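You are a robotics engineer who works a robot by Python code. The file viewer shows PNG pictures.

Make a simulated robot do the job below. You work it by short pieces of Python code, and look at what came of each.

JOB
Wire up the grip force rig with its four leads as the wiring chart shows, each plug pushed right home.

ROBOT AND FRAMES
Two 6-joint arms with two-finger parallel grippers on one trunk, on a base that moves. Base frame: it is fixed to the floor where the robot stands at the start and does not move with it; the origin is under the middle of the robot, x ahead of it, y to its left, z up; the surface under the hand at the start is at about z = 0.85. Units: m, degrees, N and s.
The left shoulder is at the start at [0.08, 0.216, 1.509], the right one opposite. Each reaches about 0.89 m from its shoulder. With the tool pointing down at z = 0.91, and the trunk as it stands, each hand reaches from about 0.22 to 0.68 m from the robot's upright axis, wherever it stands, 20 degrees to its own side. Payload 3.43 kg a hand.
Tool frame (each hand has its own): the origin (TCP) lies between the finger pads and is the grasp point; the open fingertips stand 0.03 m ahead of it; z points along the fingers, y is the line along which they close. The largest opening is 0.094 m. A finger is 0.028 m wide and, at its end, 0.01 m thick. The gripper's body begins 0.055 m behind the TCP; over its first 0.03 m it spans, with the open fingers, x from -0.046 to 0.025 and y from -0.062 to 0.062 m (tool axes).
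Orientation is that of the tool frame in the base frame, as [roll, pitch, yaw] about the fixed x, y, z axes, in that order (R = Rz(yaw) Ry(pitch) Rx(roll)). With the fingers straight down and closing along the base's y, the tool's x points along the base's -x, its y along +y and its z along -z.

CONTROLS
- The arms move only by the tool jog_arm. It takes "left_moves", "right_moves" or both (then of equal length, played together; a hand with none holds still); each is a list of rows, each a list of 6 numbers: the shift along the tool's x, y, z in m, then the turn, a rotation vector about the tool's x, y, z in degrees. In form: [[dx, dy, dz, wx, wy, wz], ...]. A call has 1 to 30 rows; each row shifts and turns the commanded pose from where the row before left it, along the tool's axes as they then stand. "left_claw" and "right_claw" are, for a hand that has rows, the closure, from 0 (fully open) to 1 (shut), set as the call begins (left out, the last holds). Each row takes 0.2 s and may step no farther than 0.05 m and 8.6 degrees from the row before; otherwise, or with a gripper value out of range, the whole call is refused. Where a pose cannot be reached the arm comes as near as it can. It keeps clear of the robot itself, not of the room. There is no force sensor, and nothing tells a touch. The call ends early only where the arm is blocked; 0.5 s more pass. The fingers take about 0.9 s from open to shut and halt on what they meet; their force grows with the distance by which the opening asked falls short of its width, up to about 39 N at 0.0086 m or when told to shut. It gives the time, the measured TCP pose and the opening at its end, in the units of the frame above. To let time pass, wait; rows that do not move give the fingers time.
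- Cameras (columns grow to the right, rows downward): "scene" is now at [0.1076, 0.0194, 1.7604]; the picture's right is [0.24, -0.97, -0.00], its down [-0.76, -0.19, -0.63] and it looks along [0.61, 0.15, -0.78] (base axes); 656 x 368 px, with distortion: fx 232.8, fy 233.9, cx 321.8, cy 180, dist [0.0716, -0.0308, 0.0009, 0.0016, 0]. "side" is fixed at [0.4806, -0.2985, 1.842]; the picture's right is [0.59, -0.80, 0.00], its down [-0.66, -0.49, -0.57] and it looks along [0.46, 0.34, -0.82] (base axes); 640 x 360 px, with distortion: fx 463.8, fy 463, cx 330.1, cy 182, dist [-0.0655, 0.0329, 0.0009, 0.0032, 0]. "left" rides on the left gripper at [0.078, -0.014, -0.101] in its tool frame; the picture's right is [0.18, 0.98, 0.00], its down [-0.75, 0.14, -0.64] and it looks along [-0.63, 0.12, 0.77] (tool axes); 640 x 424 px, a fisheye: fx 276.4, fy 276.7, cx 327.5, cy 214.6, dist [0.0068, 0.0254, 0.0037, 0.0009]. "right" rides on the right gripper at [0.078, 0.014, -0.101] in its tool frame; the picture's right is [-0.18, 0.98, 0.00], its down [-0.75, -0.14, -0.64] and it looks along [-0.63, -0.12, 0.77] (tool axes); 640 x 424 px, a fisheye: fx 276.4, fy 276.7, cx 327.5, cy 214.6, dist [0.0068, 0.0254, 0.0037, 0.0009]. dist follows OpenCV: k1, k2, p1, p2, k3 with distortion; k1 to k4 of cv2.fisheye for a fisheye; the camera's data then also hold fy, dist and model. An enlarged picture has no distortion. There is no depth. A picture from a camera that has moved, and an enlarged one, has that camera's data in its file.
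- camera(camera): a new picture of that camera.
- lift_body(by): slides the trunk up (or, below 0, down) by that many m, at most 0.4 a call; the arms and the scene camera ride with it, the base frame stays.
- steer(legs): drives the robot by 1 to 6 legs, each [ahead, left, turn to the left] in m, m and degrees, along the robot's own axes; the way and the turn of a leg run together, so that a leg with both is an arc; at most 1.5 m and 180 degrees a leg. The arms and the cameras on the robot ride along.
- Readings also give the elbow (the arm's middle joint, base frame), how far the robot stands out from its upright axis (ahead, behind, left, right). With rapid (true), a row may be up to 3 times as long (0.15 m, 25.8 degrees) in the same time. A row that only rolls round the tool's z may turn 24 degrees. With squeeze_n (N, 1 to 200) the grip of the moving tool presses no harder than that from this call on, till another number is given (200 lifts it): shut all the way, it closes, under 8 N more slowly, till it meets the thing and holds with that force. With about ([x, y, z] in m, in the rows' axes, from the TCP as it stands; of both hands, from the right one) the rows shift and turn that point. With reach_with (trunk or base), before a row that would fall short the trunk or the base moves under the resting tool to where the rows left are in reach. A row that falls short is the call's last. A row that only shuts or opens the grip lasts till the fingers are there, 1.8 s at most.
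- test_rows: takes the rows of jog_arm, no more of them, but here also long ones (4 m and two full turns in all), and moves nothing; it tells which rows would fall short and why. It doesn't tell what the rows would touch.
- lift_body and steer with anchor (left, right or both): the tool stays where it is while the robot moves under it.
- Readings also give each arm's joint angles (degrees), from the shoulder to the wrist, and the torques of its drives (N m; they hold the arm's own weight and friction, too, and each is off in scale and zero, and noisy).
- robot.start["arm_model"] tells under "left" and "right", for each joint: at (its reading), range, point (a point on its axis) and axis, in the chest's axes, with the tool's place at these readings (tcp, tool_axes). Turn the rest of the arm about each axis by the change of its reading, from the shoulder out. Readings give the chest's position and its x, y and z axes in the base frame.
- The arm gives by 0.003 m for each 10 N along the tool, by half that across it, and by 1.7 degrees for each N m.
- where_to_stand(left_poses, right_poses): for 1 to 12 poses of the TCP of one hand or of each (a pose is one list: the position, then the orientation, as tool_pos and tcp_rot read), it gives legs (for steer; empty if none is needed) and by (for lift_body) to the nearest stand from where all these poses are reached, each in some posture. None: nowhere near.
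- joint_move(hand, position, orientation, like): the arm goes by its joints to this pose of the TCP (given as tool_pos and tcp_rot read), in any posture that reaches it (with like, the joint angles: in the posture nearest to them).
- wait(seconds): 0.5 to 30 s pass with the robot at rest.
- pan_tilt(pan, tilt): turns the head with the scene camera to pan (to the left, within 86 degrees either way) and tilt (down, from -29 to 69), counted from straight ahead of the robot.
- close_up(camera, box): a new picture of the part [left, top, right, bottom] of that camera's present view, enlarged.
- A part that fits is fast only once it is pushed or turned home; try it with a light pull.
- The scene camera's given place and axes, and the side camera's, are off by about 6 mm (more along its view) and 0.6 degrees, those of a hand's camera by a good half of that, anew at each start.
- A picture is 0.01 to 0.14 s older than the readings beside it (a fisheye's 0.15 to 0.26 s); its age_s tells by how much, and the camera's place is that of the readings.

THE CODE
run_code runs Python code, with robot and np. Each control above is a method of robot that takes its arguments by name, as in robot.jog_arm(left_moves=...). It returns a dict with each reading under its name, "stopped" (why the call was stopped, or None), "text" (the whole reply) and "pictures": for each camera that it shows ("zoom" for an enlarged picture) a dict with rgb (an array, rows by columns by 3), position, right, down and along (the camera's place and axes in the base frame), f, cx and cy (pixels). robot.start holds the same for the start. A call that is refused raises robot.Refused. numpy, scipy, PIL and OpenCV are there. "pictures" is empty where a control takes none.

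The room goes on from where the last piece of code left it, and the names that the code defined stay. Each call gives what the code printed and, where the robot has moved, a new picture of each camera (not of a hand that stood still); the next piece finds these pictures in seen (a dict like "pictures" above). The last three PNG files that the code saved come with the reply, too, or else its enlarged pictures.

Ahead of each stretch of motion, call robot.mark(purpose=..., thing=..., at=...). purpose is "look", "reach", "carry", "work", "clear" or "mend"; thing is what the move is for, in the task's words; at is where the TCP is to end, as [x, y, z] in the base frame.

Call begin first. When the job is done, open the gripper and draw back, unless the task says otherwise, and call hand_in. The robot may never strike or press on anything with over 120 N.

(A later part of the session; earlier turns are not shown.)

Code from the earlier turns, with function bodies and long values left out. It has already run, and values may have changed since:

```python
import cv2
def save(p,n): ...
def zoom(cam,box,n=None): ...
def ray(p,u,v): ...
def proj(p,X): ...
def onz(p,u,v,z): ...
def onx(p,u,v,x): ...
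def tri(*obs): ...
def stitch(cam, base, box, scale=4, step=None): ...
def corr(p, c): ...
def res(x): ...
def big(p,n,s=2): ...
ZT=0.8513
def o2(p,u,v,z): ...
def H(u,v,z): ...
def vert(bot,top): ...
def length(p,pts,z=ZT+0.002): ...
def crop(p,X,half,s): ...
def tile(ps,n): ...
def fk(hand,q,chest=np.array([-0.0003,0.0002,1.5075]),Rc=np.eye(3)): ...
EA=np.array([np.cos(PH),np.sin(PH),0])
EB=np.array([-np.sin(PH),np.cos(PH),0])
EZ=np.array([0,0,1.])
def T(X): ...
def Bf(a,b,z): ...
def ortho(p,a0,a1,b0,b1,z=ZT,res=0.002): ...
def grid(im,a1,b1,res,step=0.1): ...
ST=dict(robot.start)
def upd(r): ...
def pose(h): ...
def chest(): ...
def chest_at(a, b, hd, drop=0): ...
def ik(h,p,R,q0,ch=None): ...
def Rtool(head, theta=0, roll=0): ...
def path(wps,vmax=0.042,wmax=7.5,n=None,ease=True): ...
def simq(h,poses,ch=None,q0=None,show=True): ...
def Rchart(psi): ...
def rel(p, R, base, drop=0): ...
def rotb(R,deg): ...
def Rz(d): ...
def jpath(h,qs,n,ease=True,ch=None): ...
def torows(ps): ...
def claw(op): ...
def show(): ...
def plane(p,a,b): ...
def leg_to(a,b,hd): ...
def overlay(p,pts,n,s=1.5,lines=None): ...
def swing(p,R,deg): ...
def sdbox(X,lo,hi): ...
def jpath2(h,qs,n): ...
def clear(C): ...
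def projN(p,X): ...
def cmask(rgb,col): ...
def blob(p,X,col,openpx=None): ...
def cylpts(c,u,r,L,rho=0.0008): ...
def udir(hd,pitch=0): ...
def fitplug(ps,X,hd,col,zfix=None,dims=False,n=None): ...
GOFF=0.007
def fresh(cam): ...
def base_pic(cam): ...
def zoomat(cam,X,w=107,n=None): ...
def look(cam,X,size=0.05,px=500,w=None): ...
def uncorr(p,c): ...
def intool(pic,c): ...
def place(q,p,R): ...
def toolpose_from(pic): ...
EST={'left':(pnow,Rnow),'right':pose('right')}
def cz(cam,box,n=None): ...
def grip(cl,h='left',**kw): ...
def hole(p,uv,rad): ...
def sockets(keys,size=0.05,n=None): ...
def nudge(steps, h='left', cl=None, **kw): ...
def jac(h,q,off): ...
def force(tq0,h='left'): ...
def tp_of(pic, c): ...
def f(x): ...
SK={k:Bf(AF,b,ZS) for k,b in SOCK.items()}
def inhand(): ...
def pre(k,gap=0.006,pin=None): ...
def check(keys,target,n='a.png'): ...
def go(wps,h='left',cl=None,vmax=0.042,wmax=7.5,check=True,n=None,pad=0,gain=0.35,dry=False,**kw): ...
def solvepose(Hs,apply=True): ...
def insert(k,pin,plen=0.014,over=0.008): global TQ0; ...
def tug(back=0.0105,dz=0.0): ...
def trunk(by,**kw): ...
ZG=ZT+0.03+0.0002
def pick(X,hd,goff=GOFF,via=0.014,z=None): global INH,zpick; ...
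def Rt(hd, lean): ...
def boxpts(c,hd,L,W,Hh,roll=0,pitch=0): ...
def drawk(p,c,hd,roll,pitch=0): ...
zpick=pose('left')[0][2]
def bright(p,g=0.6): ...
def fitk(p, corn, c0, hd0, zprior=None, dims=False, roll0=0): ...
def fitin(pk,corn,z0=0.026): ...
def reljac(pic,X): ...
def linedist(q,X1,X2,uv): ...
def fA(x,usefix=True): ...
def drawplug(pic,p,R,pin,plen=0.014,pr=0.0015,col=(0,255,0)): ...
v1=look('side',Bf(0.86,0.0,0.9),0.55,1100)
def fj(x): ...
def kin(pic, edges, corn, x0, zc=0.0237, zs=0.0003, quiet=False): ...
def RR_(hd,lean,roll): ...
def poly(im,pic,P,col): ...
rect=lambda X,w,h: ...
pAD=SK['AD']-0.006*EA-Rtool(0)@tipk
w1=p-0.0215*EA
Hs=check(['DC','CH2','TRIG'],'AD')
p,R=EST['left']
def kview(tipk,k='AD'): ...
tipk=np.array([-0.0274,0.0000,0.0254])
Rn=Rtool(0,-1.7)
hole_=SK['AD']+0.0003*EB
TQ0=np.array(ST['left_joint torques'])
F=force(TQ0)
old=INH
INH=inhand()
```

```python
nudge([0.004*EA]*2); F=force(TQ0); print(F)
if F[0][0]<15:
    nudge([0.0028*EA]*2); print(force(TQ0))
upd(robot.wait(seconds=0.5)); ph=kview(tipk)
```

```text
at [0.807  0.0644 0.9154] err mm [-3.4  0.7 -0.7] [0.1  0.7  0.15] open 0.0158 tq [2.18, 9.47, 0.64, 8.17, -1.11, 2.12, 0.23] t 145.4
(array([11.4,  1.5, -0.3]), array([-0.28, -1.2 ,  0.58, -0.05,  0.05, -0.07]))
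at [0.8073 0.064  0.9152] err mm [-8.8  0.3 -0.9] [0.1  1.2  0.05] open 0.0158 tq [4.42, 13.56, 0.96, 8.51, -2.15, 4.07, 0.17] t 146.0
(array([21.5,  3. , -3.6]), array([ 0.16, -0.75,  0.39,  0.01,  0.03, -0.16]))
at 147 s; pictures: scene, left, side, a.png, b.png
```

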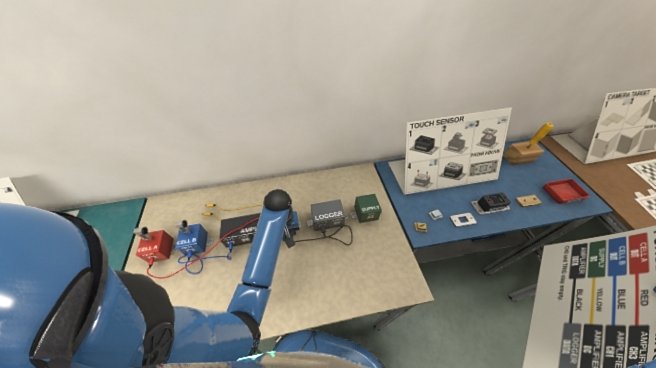

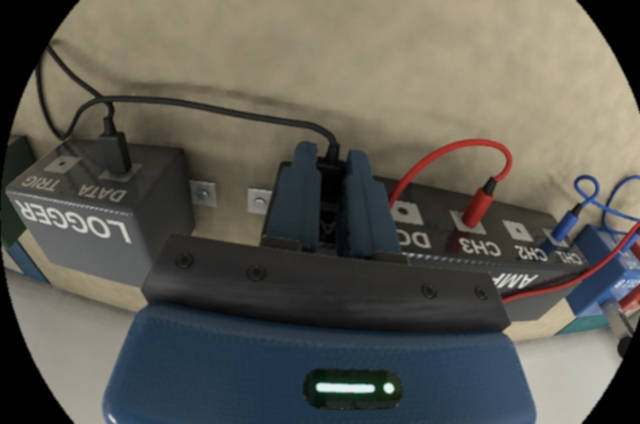

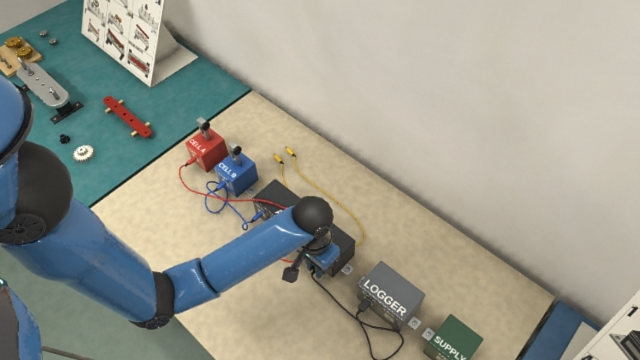

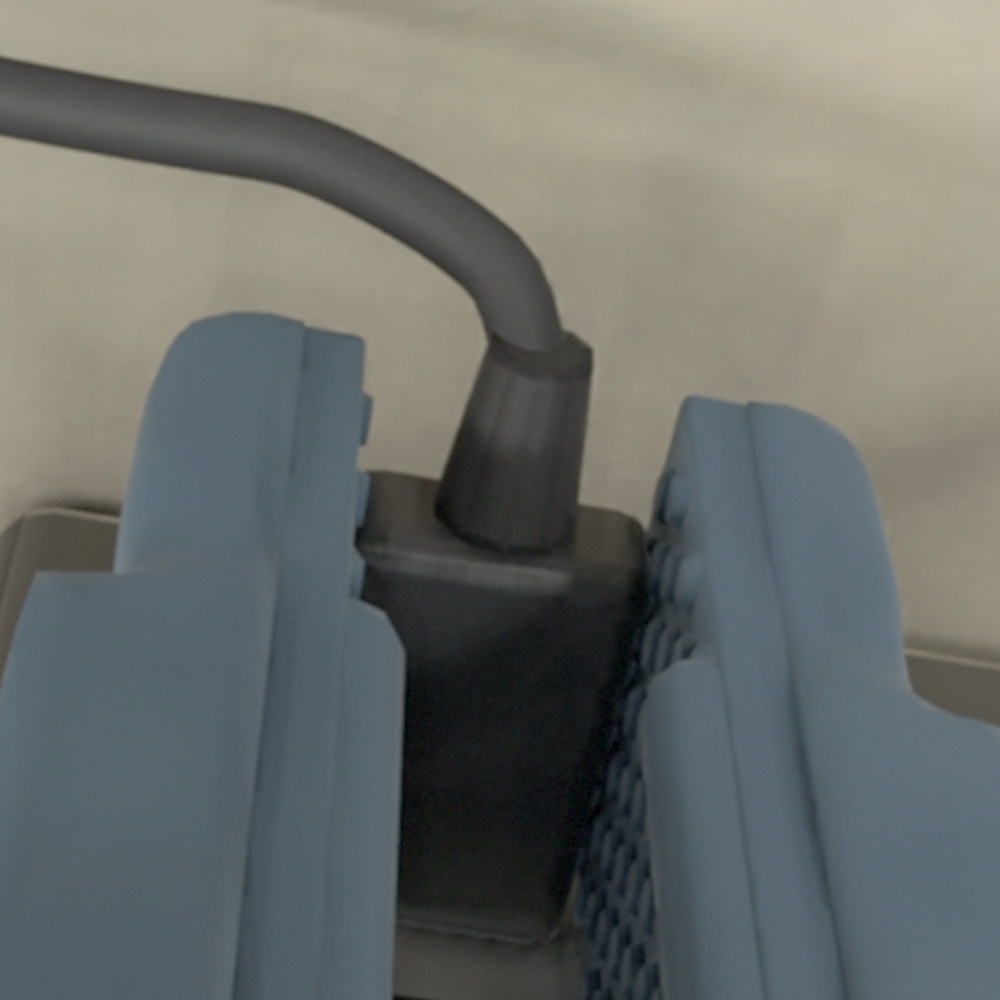

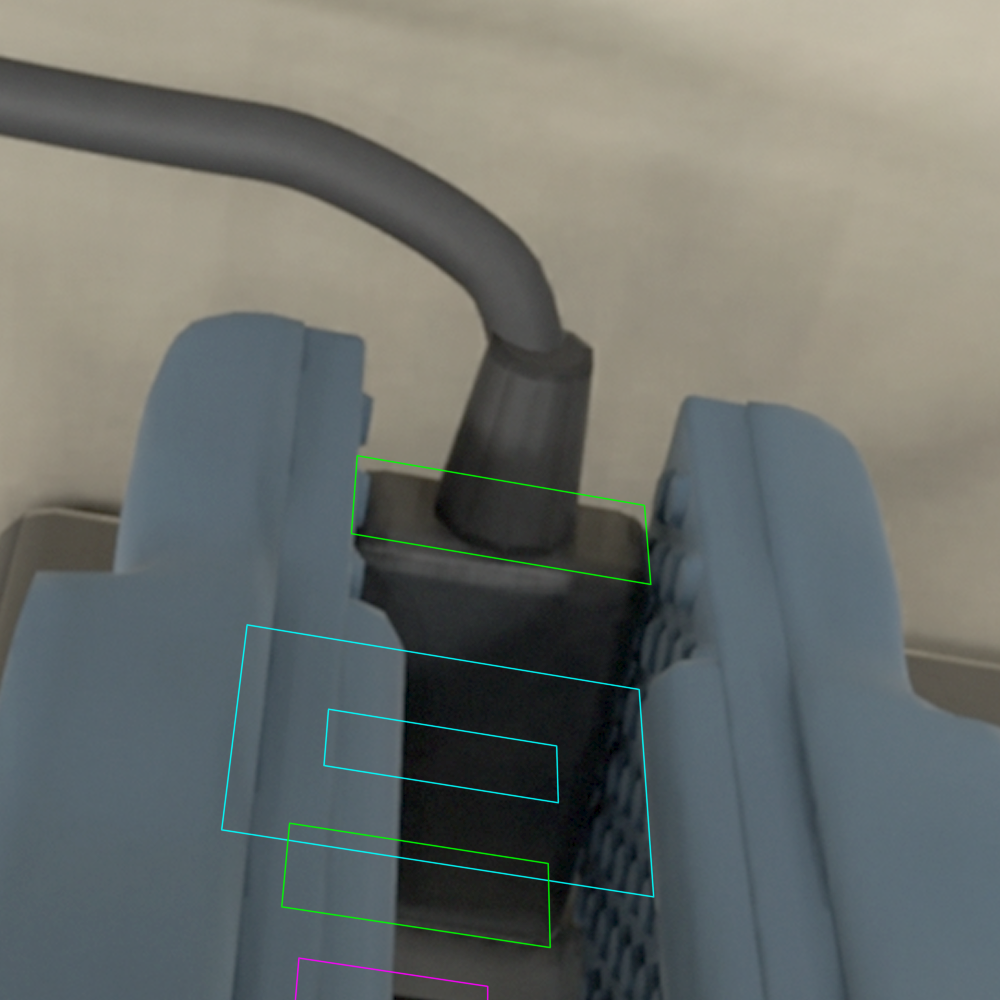

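```python
tug(0.0115)
Y1=Bf(1.0246,0.3672,ZT+0.006); Y2=Bf(0.9848,0.3741,ZT+0.006)
ym=(Y1+Y2)/2
ps=look('side',ym,0.10,800); pc=look('scene',ym,0.10,800); tile([ps,pc],'a.png')
save(inhand(),'b.png')
```

```text
at [0.807  0.0642 0.9144] err mm [ 2.5  0.5 -1.7] [ 0.   -0.2   0.15] open 0.0158 tq [-0.12, 4.71, 0.53, 5.77, 0.69, -1.06, 0.22] t 147.4
force (array([-4.4, -0.6,  2.5]), array([ 0.18,  0.55, -0.25,  0.02, -0.03, -0.04])) moved back mm 0.2
at 147 s; pictures: scene, right, side, a.png, b.png
```

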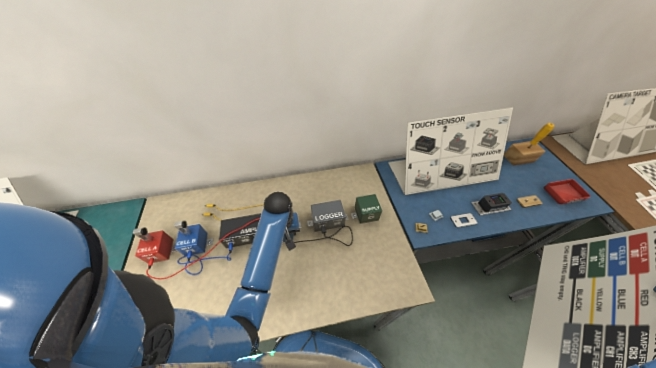

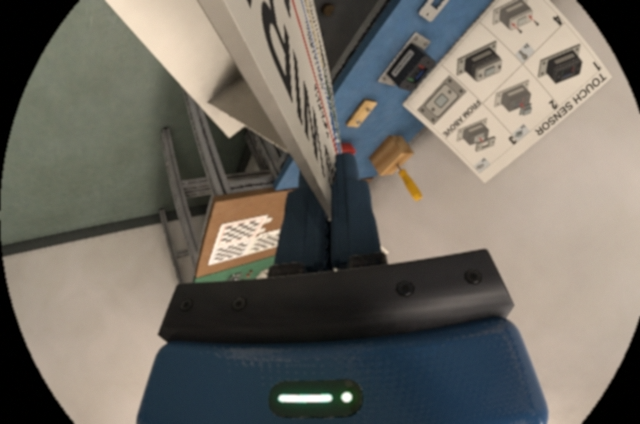

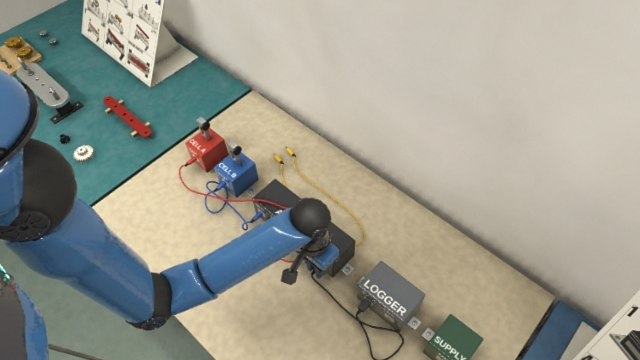

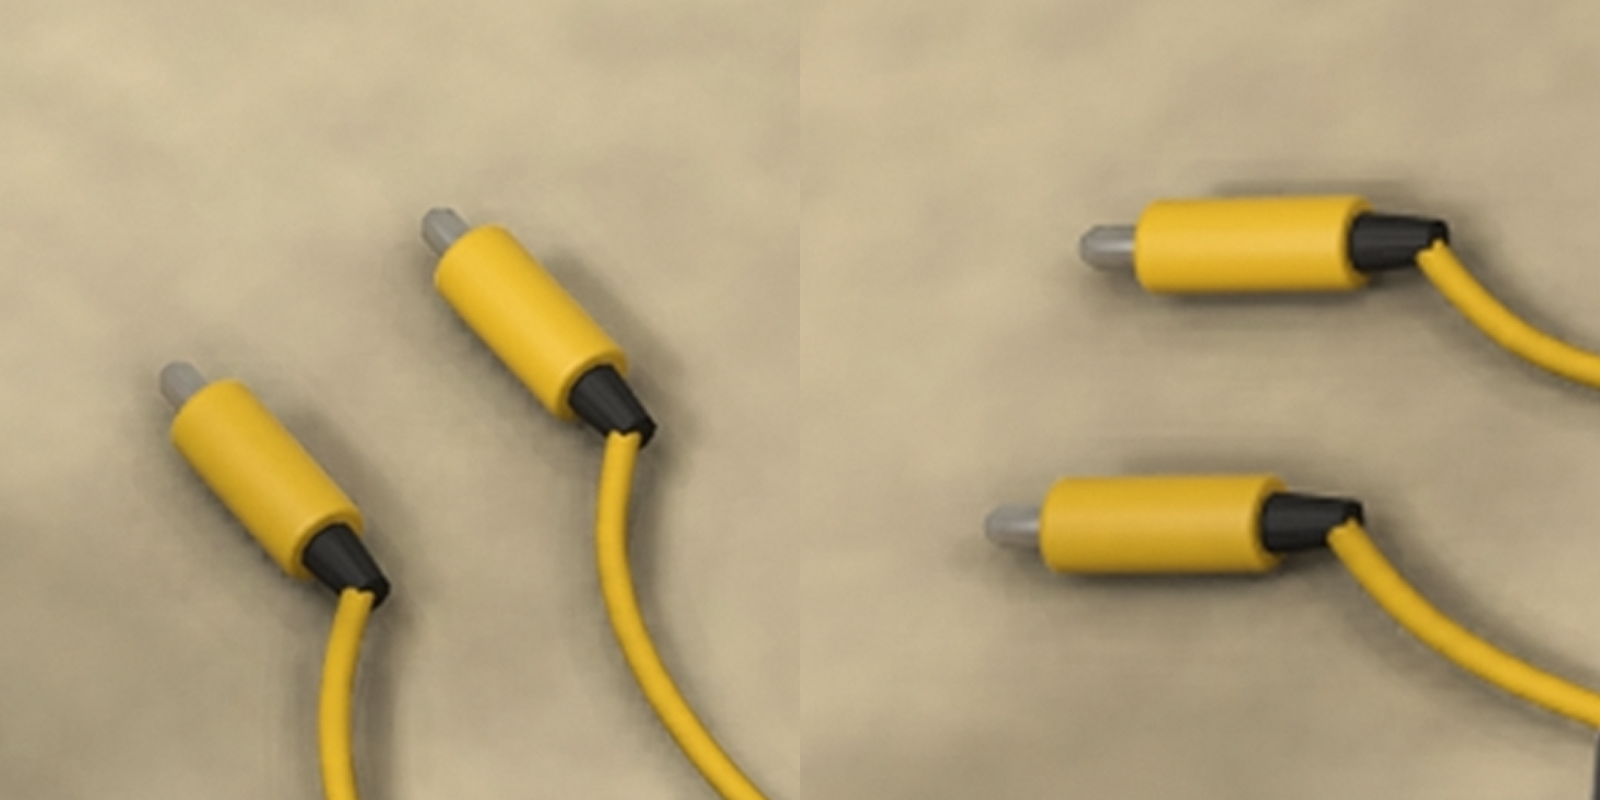

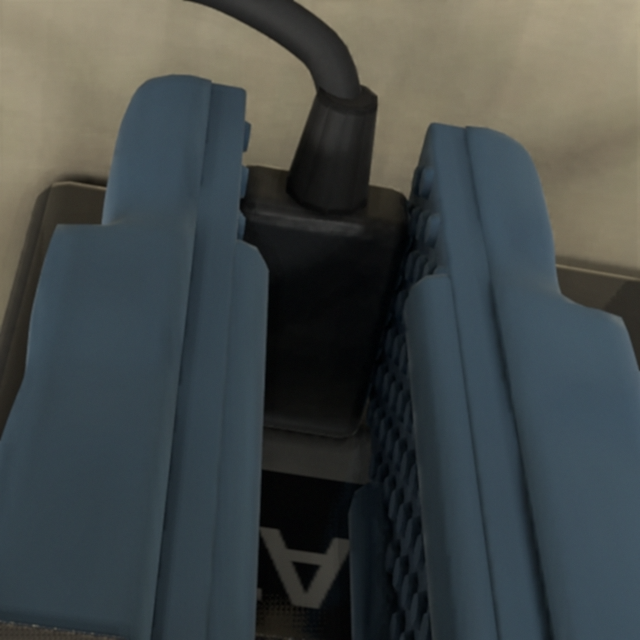

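```python
for nm,Y in (('y1',Y1),('y2',Y2)):
    a=look('side',Y,0.06,600); x,e=fitplug([a],Y,80,'yellow',zfix=ZT+0.006); print(nm,x,e)
    if nm=='y1': Y1=Bf(*x[:3]); hd1=x[3]
    else: Y2=Bf(*x[:3]); hd2=x[3]
save(v1,'a.png') if False else None
EST_save=EST['left']; EST['left']=(EST['left'][0]+0.002*EA,EST['left'][1])
hv=cz('left',[370,110,570,310]); EST['left']=EST_save
# arch points picked in the earlier side view v1, as rays drawn on the hand view
im=hv['rgb'].copy()
for uv in [(192,475),(235,512),(280,517),(330,503),(362,470),(374,420),(374,350)]:
    o,d=ray(v1,*uv); 
    for z in np.arange(0.86,0.985,0.01):
        X=o+d*(z-o[2])/d[2]; u,v=proj(hv,X)
        if 0<u<640 and 0<v<640:
            cv2.circle(im,(int(u),int(v)),2,(0,255,0),-1); cv2.putText(im,'%d'%round(z*100),(int(u)+3,int(v)),0,0.3,(255,255,0),1)
    print(uv,[T(o+d*(z-o[2])/d[2]).round(3).tolist() for z in (0.89,0.92,0.95)])
big(dict(rgb=im),'a.png',1.6)
```

```text
y1 [ 1.0246  0.3672  0.8573 80.2922  0.0059  0.026 ] 2.210190279633128
y2 [ 0.985   0.3742  0.8573 79.7231  0.0059  0.026 ] 2.496306892109849
(192, 475) [[0.772, 0.168, 0.89], [0.764, 0.155, 0.92], [0.756, 0.142, 0.95]]
(235, 512) [[0.772, 0.137, 0.89], [0.764, 0.125, 0.92], [0.756, 0.112, 0.95]]
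(280, 517) [[0.786, 0.118, 0.89], [0.777, 0.106, 0.92], [0.768, 0.094, 0.95]]
(330, 503) [[0.809, 0.104, 0.89], [0.799, 0.093, 0.92], [0.79, 0.081, 0.95]]
(362, 470) [[0.833, 0.104, 0.89], [0.823, 0.093, 0.92], [0.813, 0.082, 0.95]]
(374, 420) [[0.859, 0.12, 0.89], [0.848, 0.108, 0.92], [0.837, 0.096, 0.95]]
(374, 350) [[0.89, 0.149, 0.89], [0.878, 0.136, 0.92], [0.866, 0.123, 0.95]]
at 147 s; pictures: a.png
```

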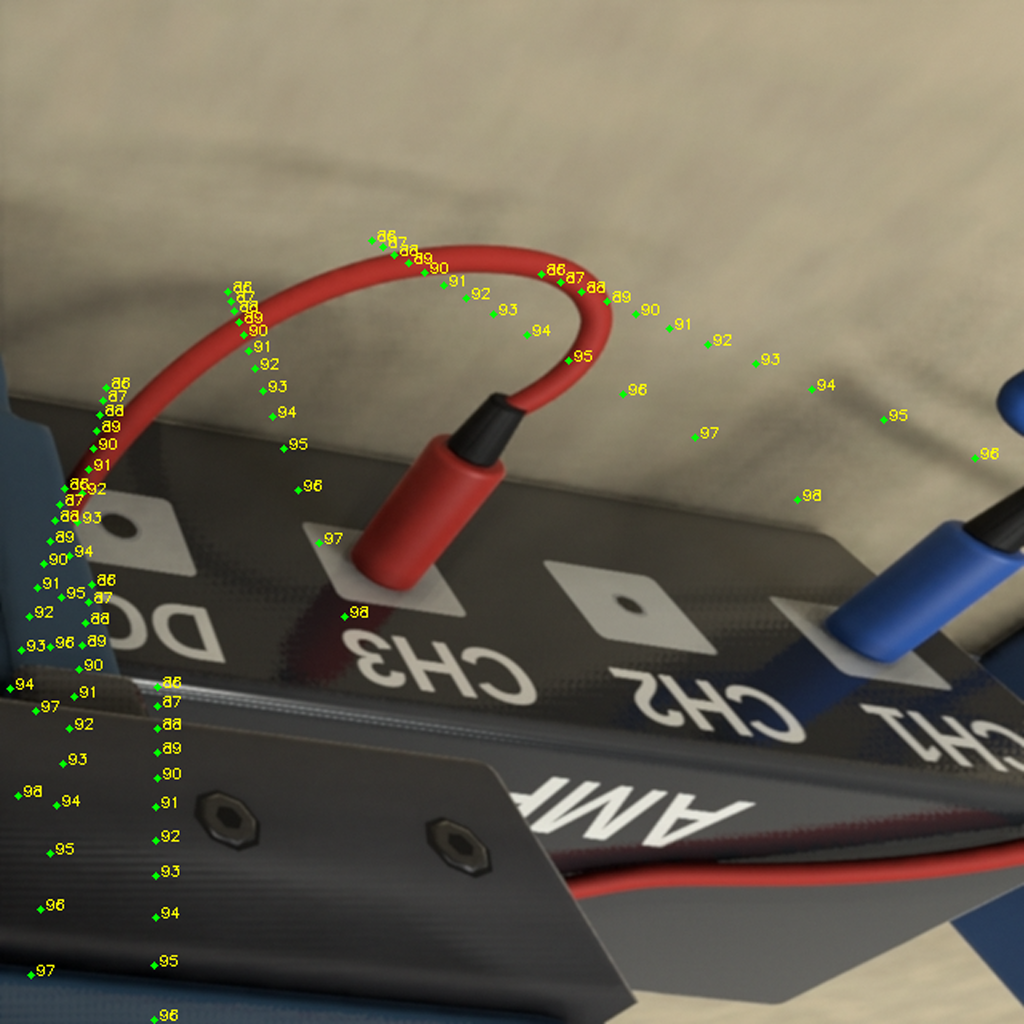

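```python
p,R=EST['left']
hov=Y2-GOFF*udir(hd2); hov[2]=ZG+0.04
wps=[(Bf(0.802,0.062,0.955),Rt(0,5)),(Bf(0.825,0.075,1.0),Rt(6,9)),(Bf(0.915,0.2,1.01),Rt(42,6)),(Bf(0.977,0.345,0.975),Rt(76,1)),(hov,Rtool(hd2))]
ps_=go(wps,dry=True)
robot.mark(purpose='clear',thing='black plug in AMPLIFIER DATA',at=list(p))
grip(claw(0.0255))
robot.mark(purpose='reach',thing='first yellow plug',at=list(hov))
go(wps,pad=3)
ph=look('left',Y2,0.07,800); x,e=fitplug([ph],Y2,hd2,'yellow',zfix=ZT+0.006,n='a.png'); print(x,e,T(Y2))
v1=look('side',Bf(0.84,0.08,0.9),0.40,1000); save(v1,'b.png')
```

```text
left rows 15 max err 0.0000 min margin 1.6 end q [ 44.  29.   0.  65.   0. -94.  60.] max dq [5. 3. 0. 7. 1. 6. 4.]
open 0.0257 at [0.8047 0.0644 0.9142] t 148.3
left rows 15 max err 0.0000 min margin 1.8 end q [ 44.  29.   0.  65.   0. -94.  60.] max dq [5. 3. 0. 7. 1. 6. 4.]
at [0.9842 0.3669 0.9193] err mm [ 0.5 -0.4 -2.2] [-0.28  0.15 -0.27] open 0.0257 chest z 1.4384 t 152.1
[ 0.9858  0.3735  0.8573 80.0749  0.0059  0.026 ] 1.495053119034918 [0.985  0.3742 0.8573]
at 152 s; pictures: scene, left, side, a.png, b.png
```

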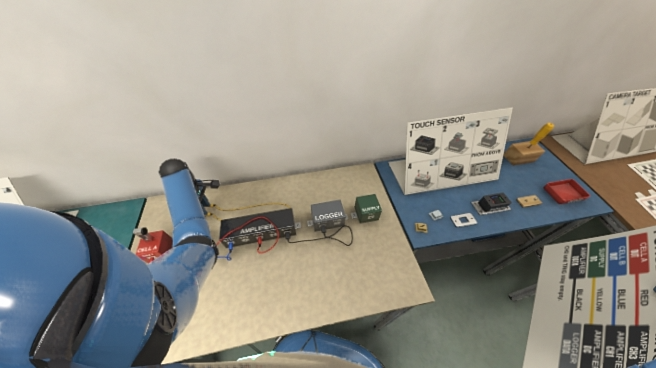

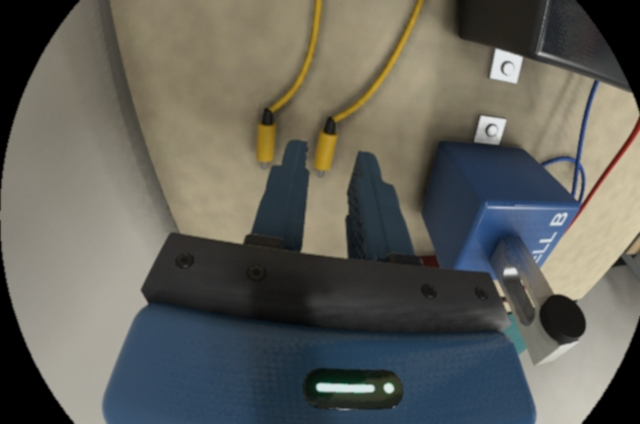

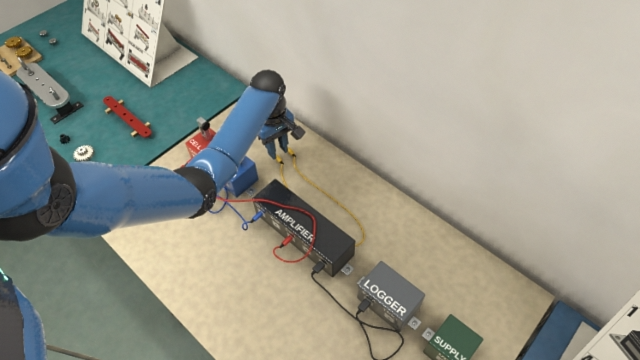

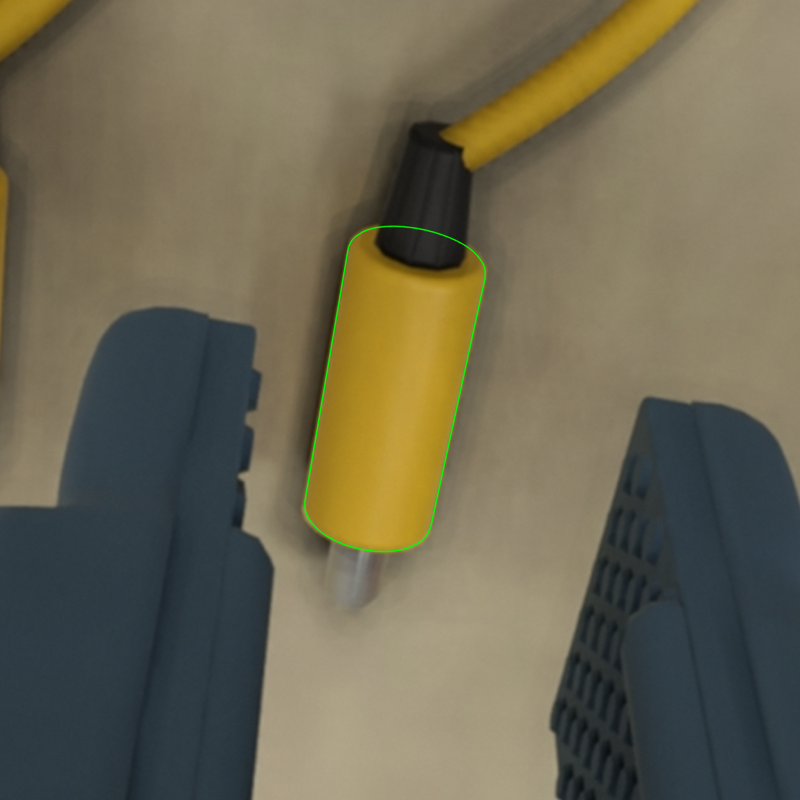

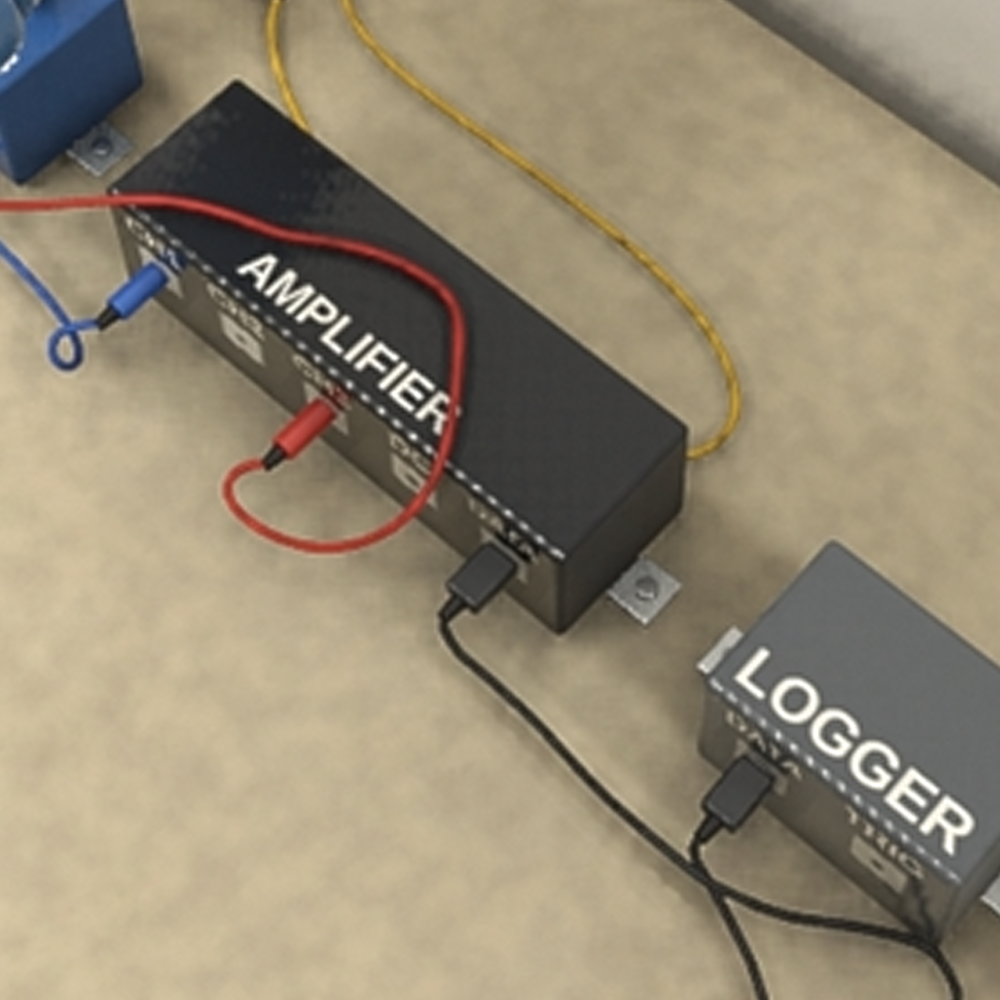

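```python
Yh=Bf(*x[:3]); u=udir(x[3])
for L in (0.008,0.009,0.010,0.011):
    pts=cylpts(Yh+u*(0.013+(L-0.0015)/2),u,0.00275,L-0.0015); pt2=cylpts(Yh+u*(0.013+L/2),u,0.0014,L)
    print(L,projN(ph,np.vstack([pts,pt2]))[:,1].max().round(1))
Y2=0.5*(Yh+Y2); hd2=80.0
robot.mark(purpose='reach',thing='first yellow plug',at=list(Y2-GOFF*udir(hd2)+0.0243*EZ))
pick(Y2,hd2)
p,R=EST['left']; print(T(p))
zh=look('left',p+R@np.array([-0.01,0,0.0243]),0.06,800); PINy=np.array([-0.0295,0,zpick-ZT-0.006]); print(PINy)
save(drawplug(zh,p,R,PINy,0.0095,0.00275),'b.png')
```

```text
0.008 597.3
0.009 606.1
0.01 614.9
0.011 623.6
left rows 6 max err 0.0000 min margin 21.1 end q [ 44.  31.   0.  56.   0. -86.  61.] max dq [0. 0. 0. 2. 0. 2. 0.]
at [0.9841 0.368  0.8815] err mm [-0.   1.1  0. ] [-0.28  0.15  0.05] open 0.0257 chest z 1.4384 t 153.7
tq [0.95, 13.38, 0.69, 5.99, 0.23, -0.13, 0.29]
open 0.0104 at [0.9839 0.3675 0.8802] t 154.5
zpick 0.8808499999999999
[0.9841 0.3673 0.8815]
[-0.0295  0.      0.0235]
at 155 s; pictures: scene, left, side, a.png, b.png
```

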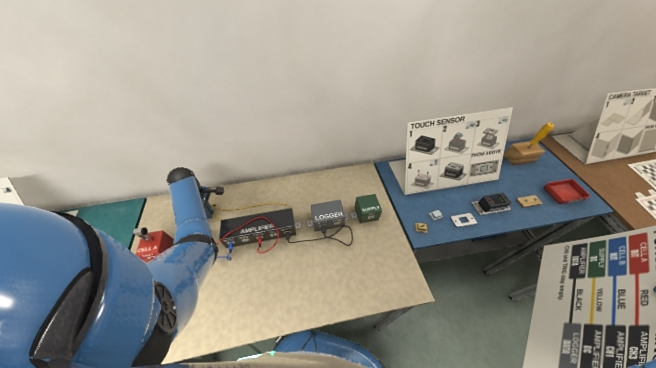

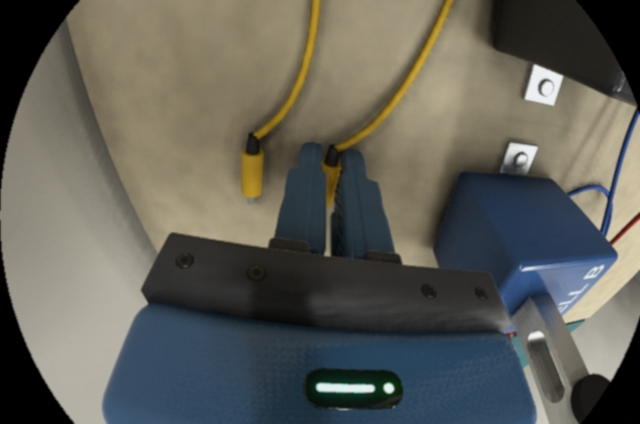

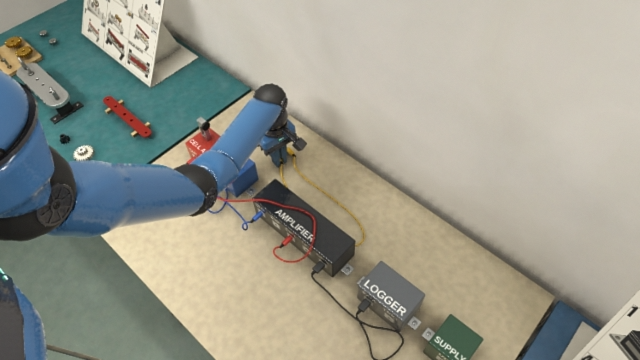

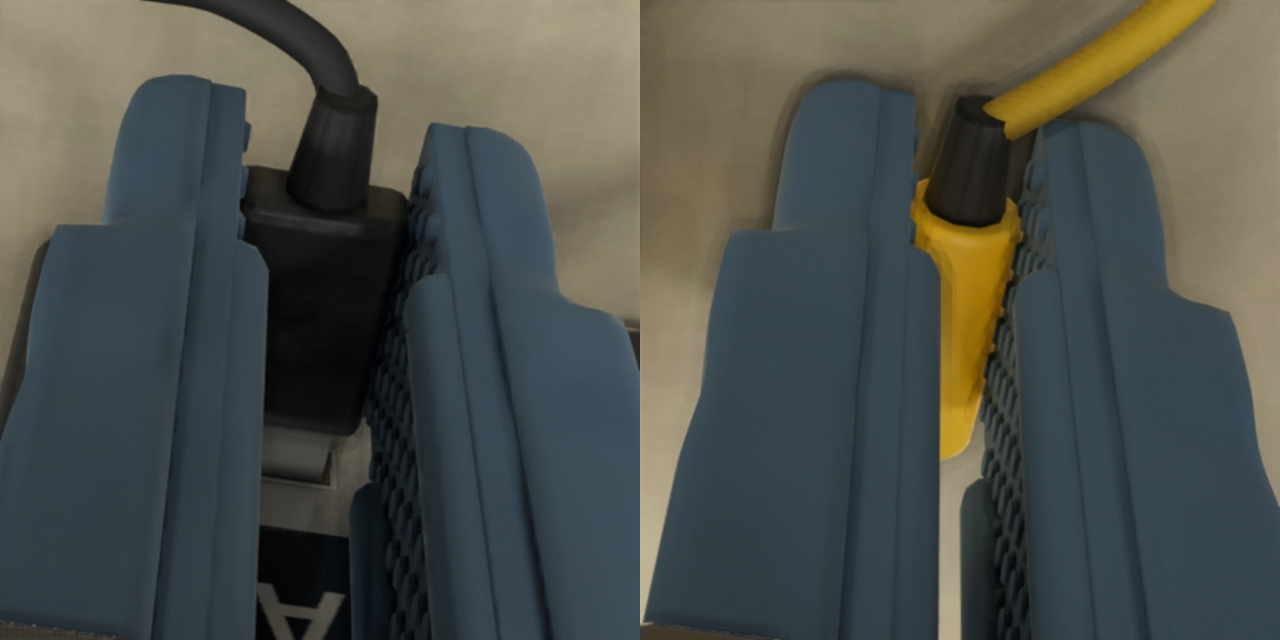

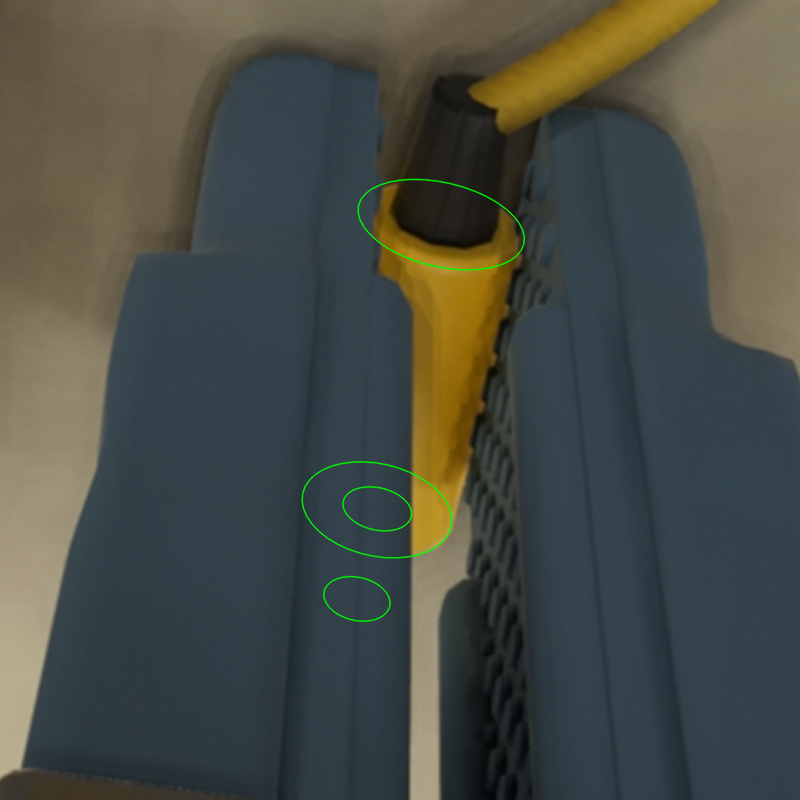

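```python
PINy=np.array([-0.0297,0,0.0238]); pDC=pre('DC',0.006,PINy); print(T(pDC))
wps=[(Bf(0.983,0.364,0.93),Rtool(80)),(Bf(0.965,0.31,1.01),Rt(75,3)),(Bf(0.90,0.195,1.025),Rt(58,10)),(Bf(0.825,0.13,0.995),Rt(26,10)),(Bf(0.789,0.124,0.958),Rt(3,6))]
ps_=go(wps,vmax=0.036,dry=True)
robot.mark(purpose='carry',thing='yellow plug to AMPLIFIER DC',at=list(pDC))
go(wps,vmax=0.036,pad=1)
print(ST['left_joint torques'])
v=zoom('left',[170,40,520,330]); big(v,'a.png',1.6)
v=look('side',Bf(0.88,0.14,0.9),0.45,1000); save(v,'b.png')
```

```text
[0.7899 0.1134 0.9153]
left rows 18 max err 0.0000 min margin 1.9 end q [  11.   -8.    0.  121.   -1. -107.   16.] max dq [4. 4. 0. 9. 1. 6. 6.]
left rows 18 max err 0.0000 min margin 1.9 end q [  11.   -8.    0.  121.   -1. -107.   16.] max dq [4. 4. 0. 9. 1. 6. 6.]
at [0.7902 0.1239 0.9564] err mm [ 1.2 -0.1 -1.6] [ 0.13 -0.3   0.25] open 0.0104 chest z 1.4384 t 158.6
[0.3, 3.66, 0.44, 5.4, 0.29, -0.16, 0.25]
at 159 s; pictures: scene, left, side, a.png, b.png
```

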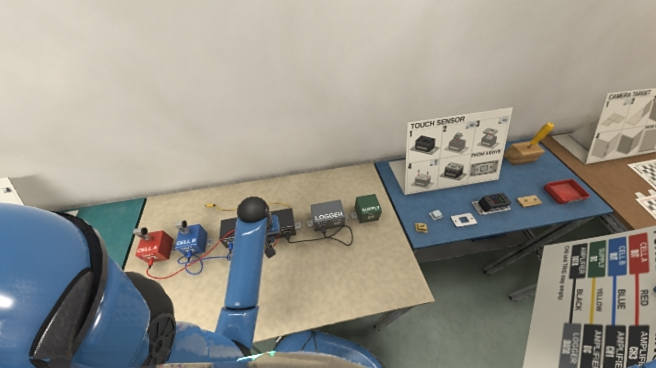

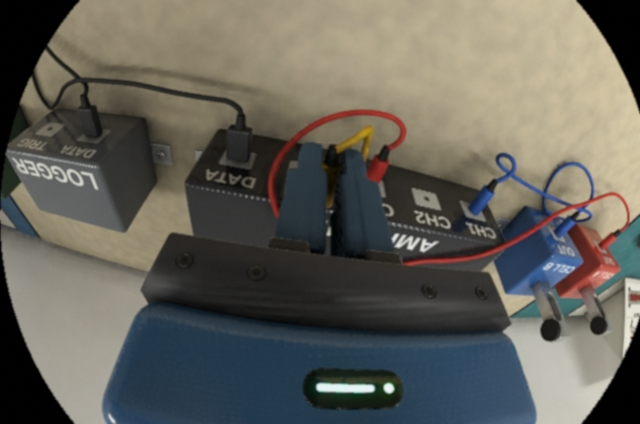

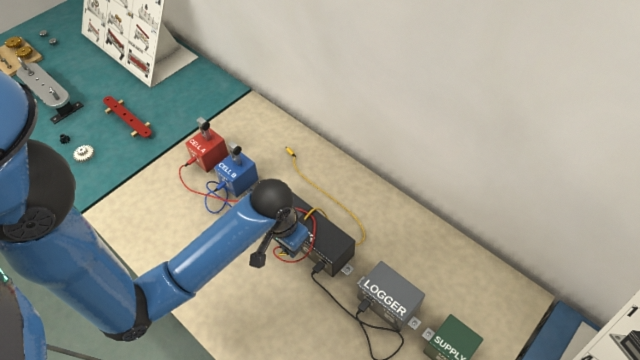

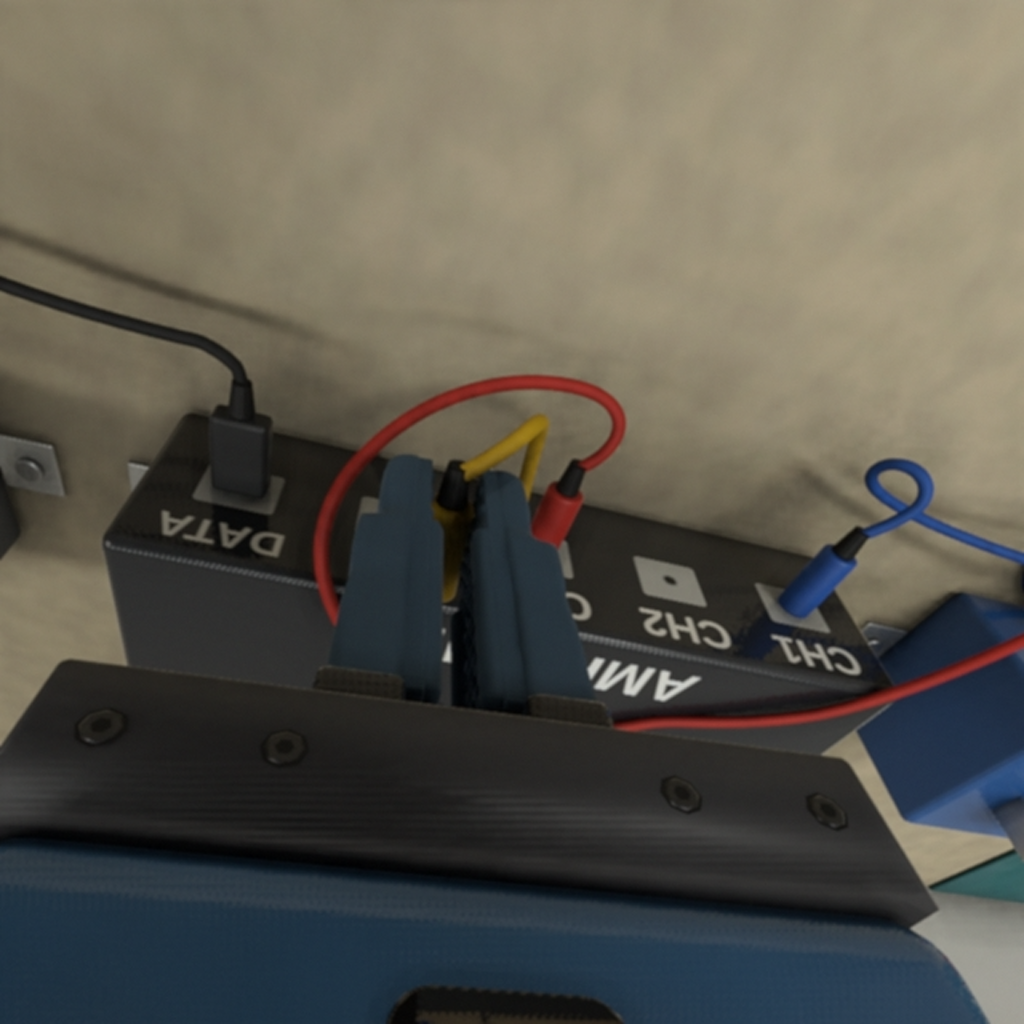

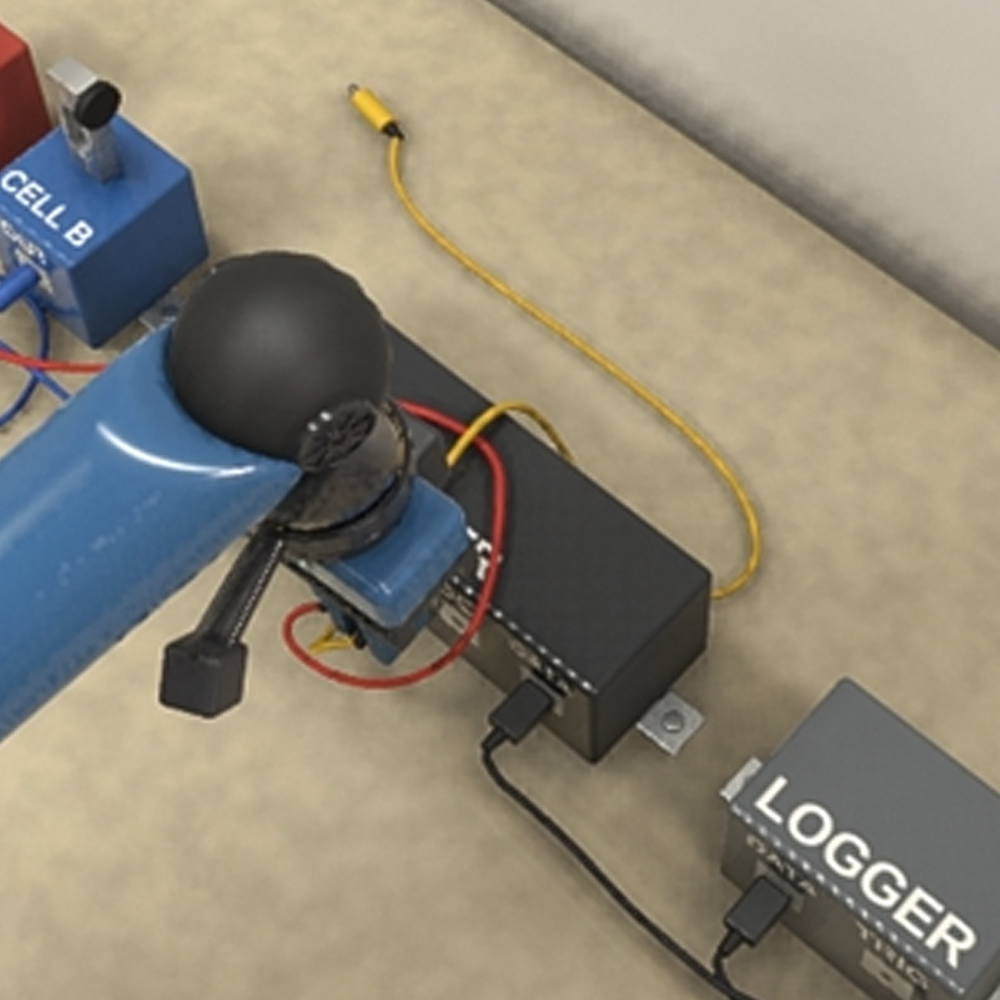

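```python
robot.mark(purpose='carry',thing='yellow plug to AMPLIFIER DC',at=list(pDC))
go([(Bf(0.7905,0.1235,0.926),Rt(0,1.5)),(pDC,Rtool(0))],vmax=0.014,pad=3)
print(ST['left_joint torques'])
Hs=check(['CH2'],'DC','c.png')
v=zoom('left',[220,90,440,290]); big(v,'a.png',1.6)
a=look('side',SK['DC']-0.012*EA,0.08,700); c=look('scene',SK['DC']-0.012*EA,0.08,700); tile([a,c],'b.png')
```

```text
left rows 6 max err 0.0000 min margin 8.6 end q [  11.   -6.    0.  111.    0. -105.   14.] max dq [1. 1. 0. 2. 0. 0. 1.]
at [0.7907 0.1131 0.9149] err mm [ 0.8 -0.3 -0.4] [ 0.1  -0.3   0.05] open 0.0104 chest z 1.4384 t 160.4
[0.96, 4.58, 0.46, 5.89, 0.37, -0.19, 0.23]
CH2 seen minus model mm [ 0.6  -0.09  0.  ]
at 160 s; pictures: scene, left, side, c.png, a.png, b.png
```

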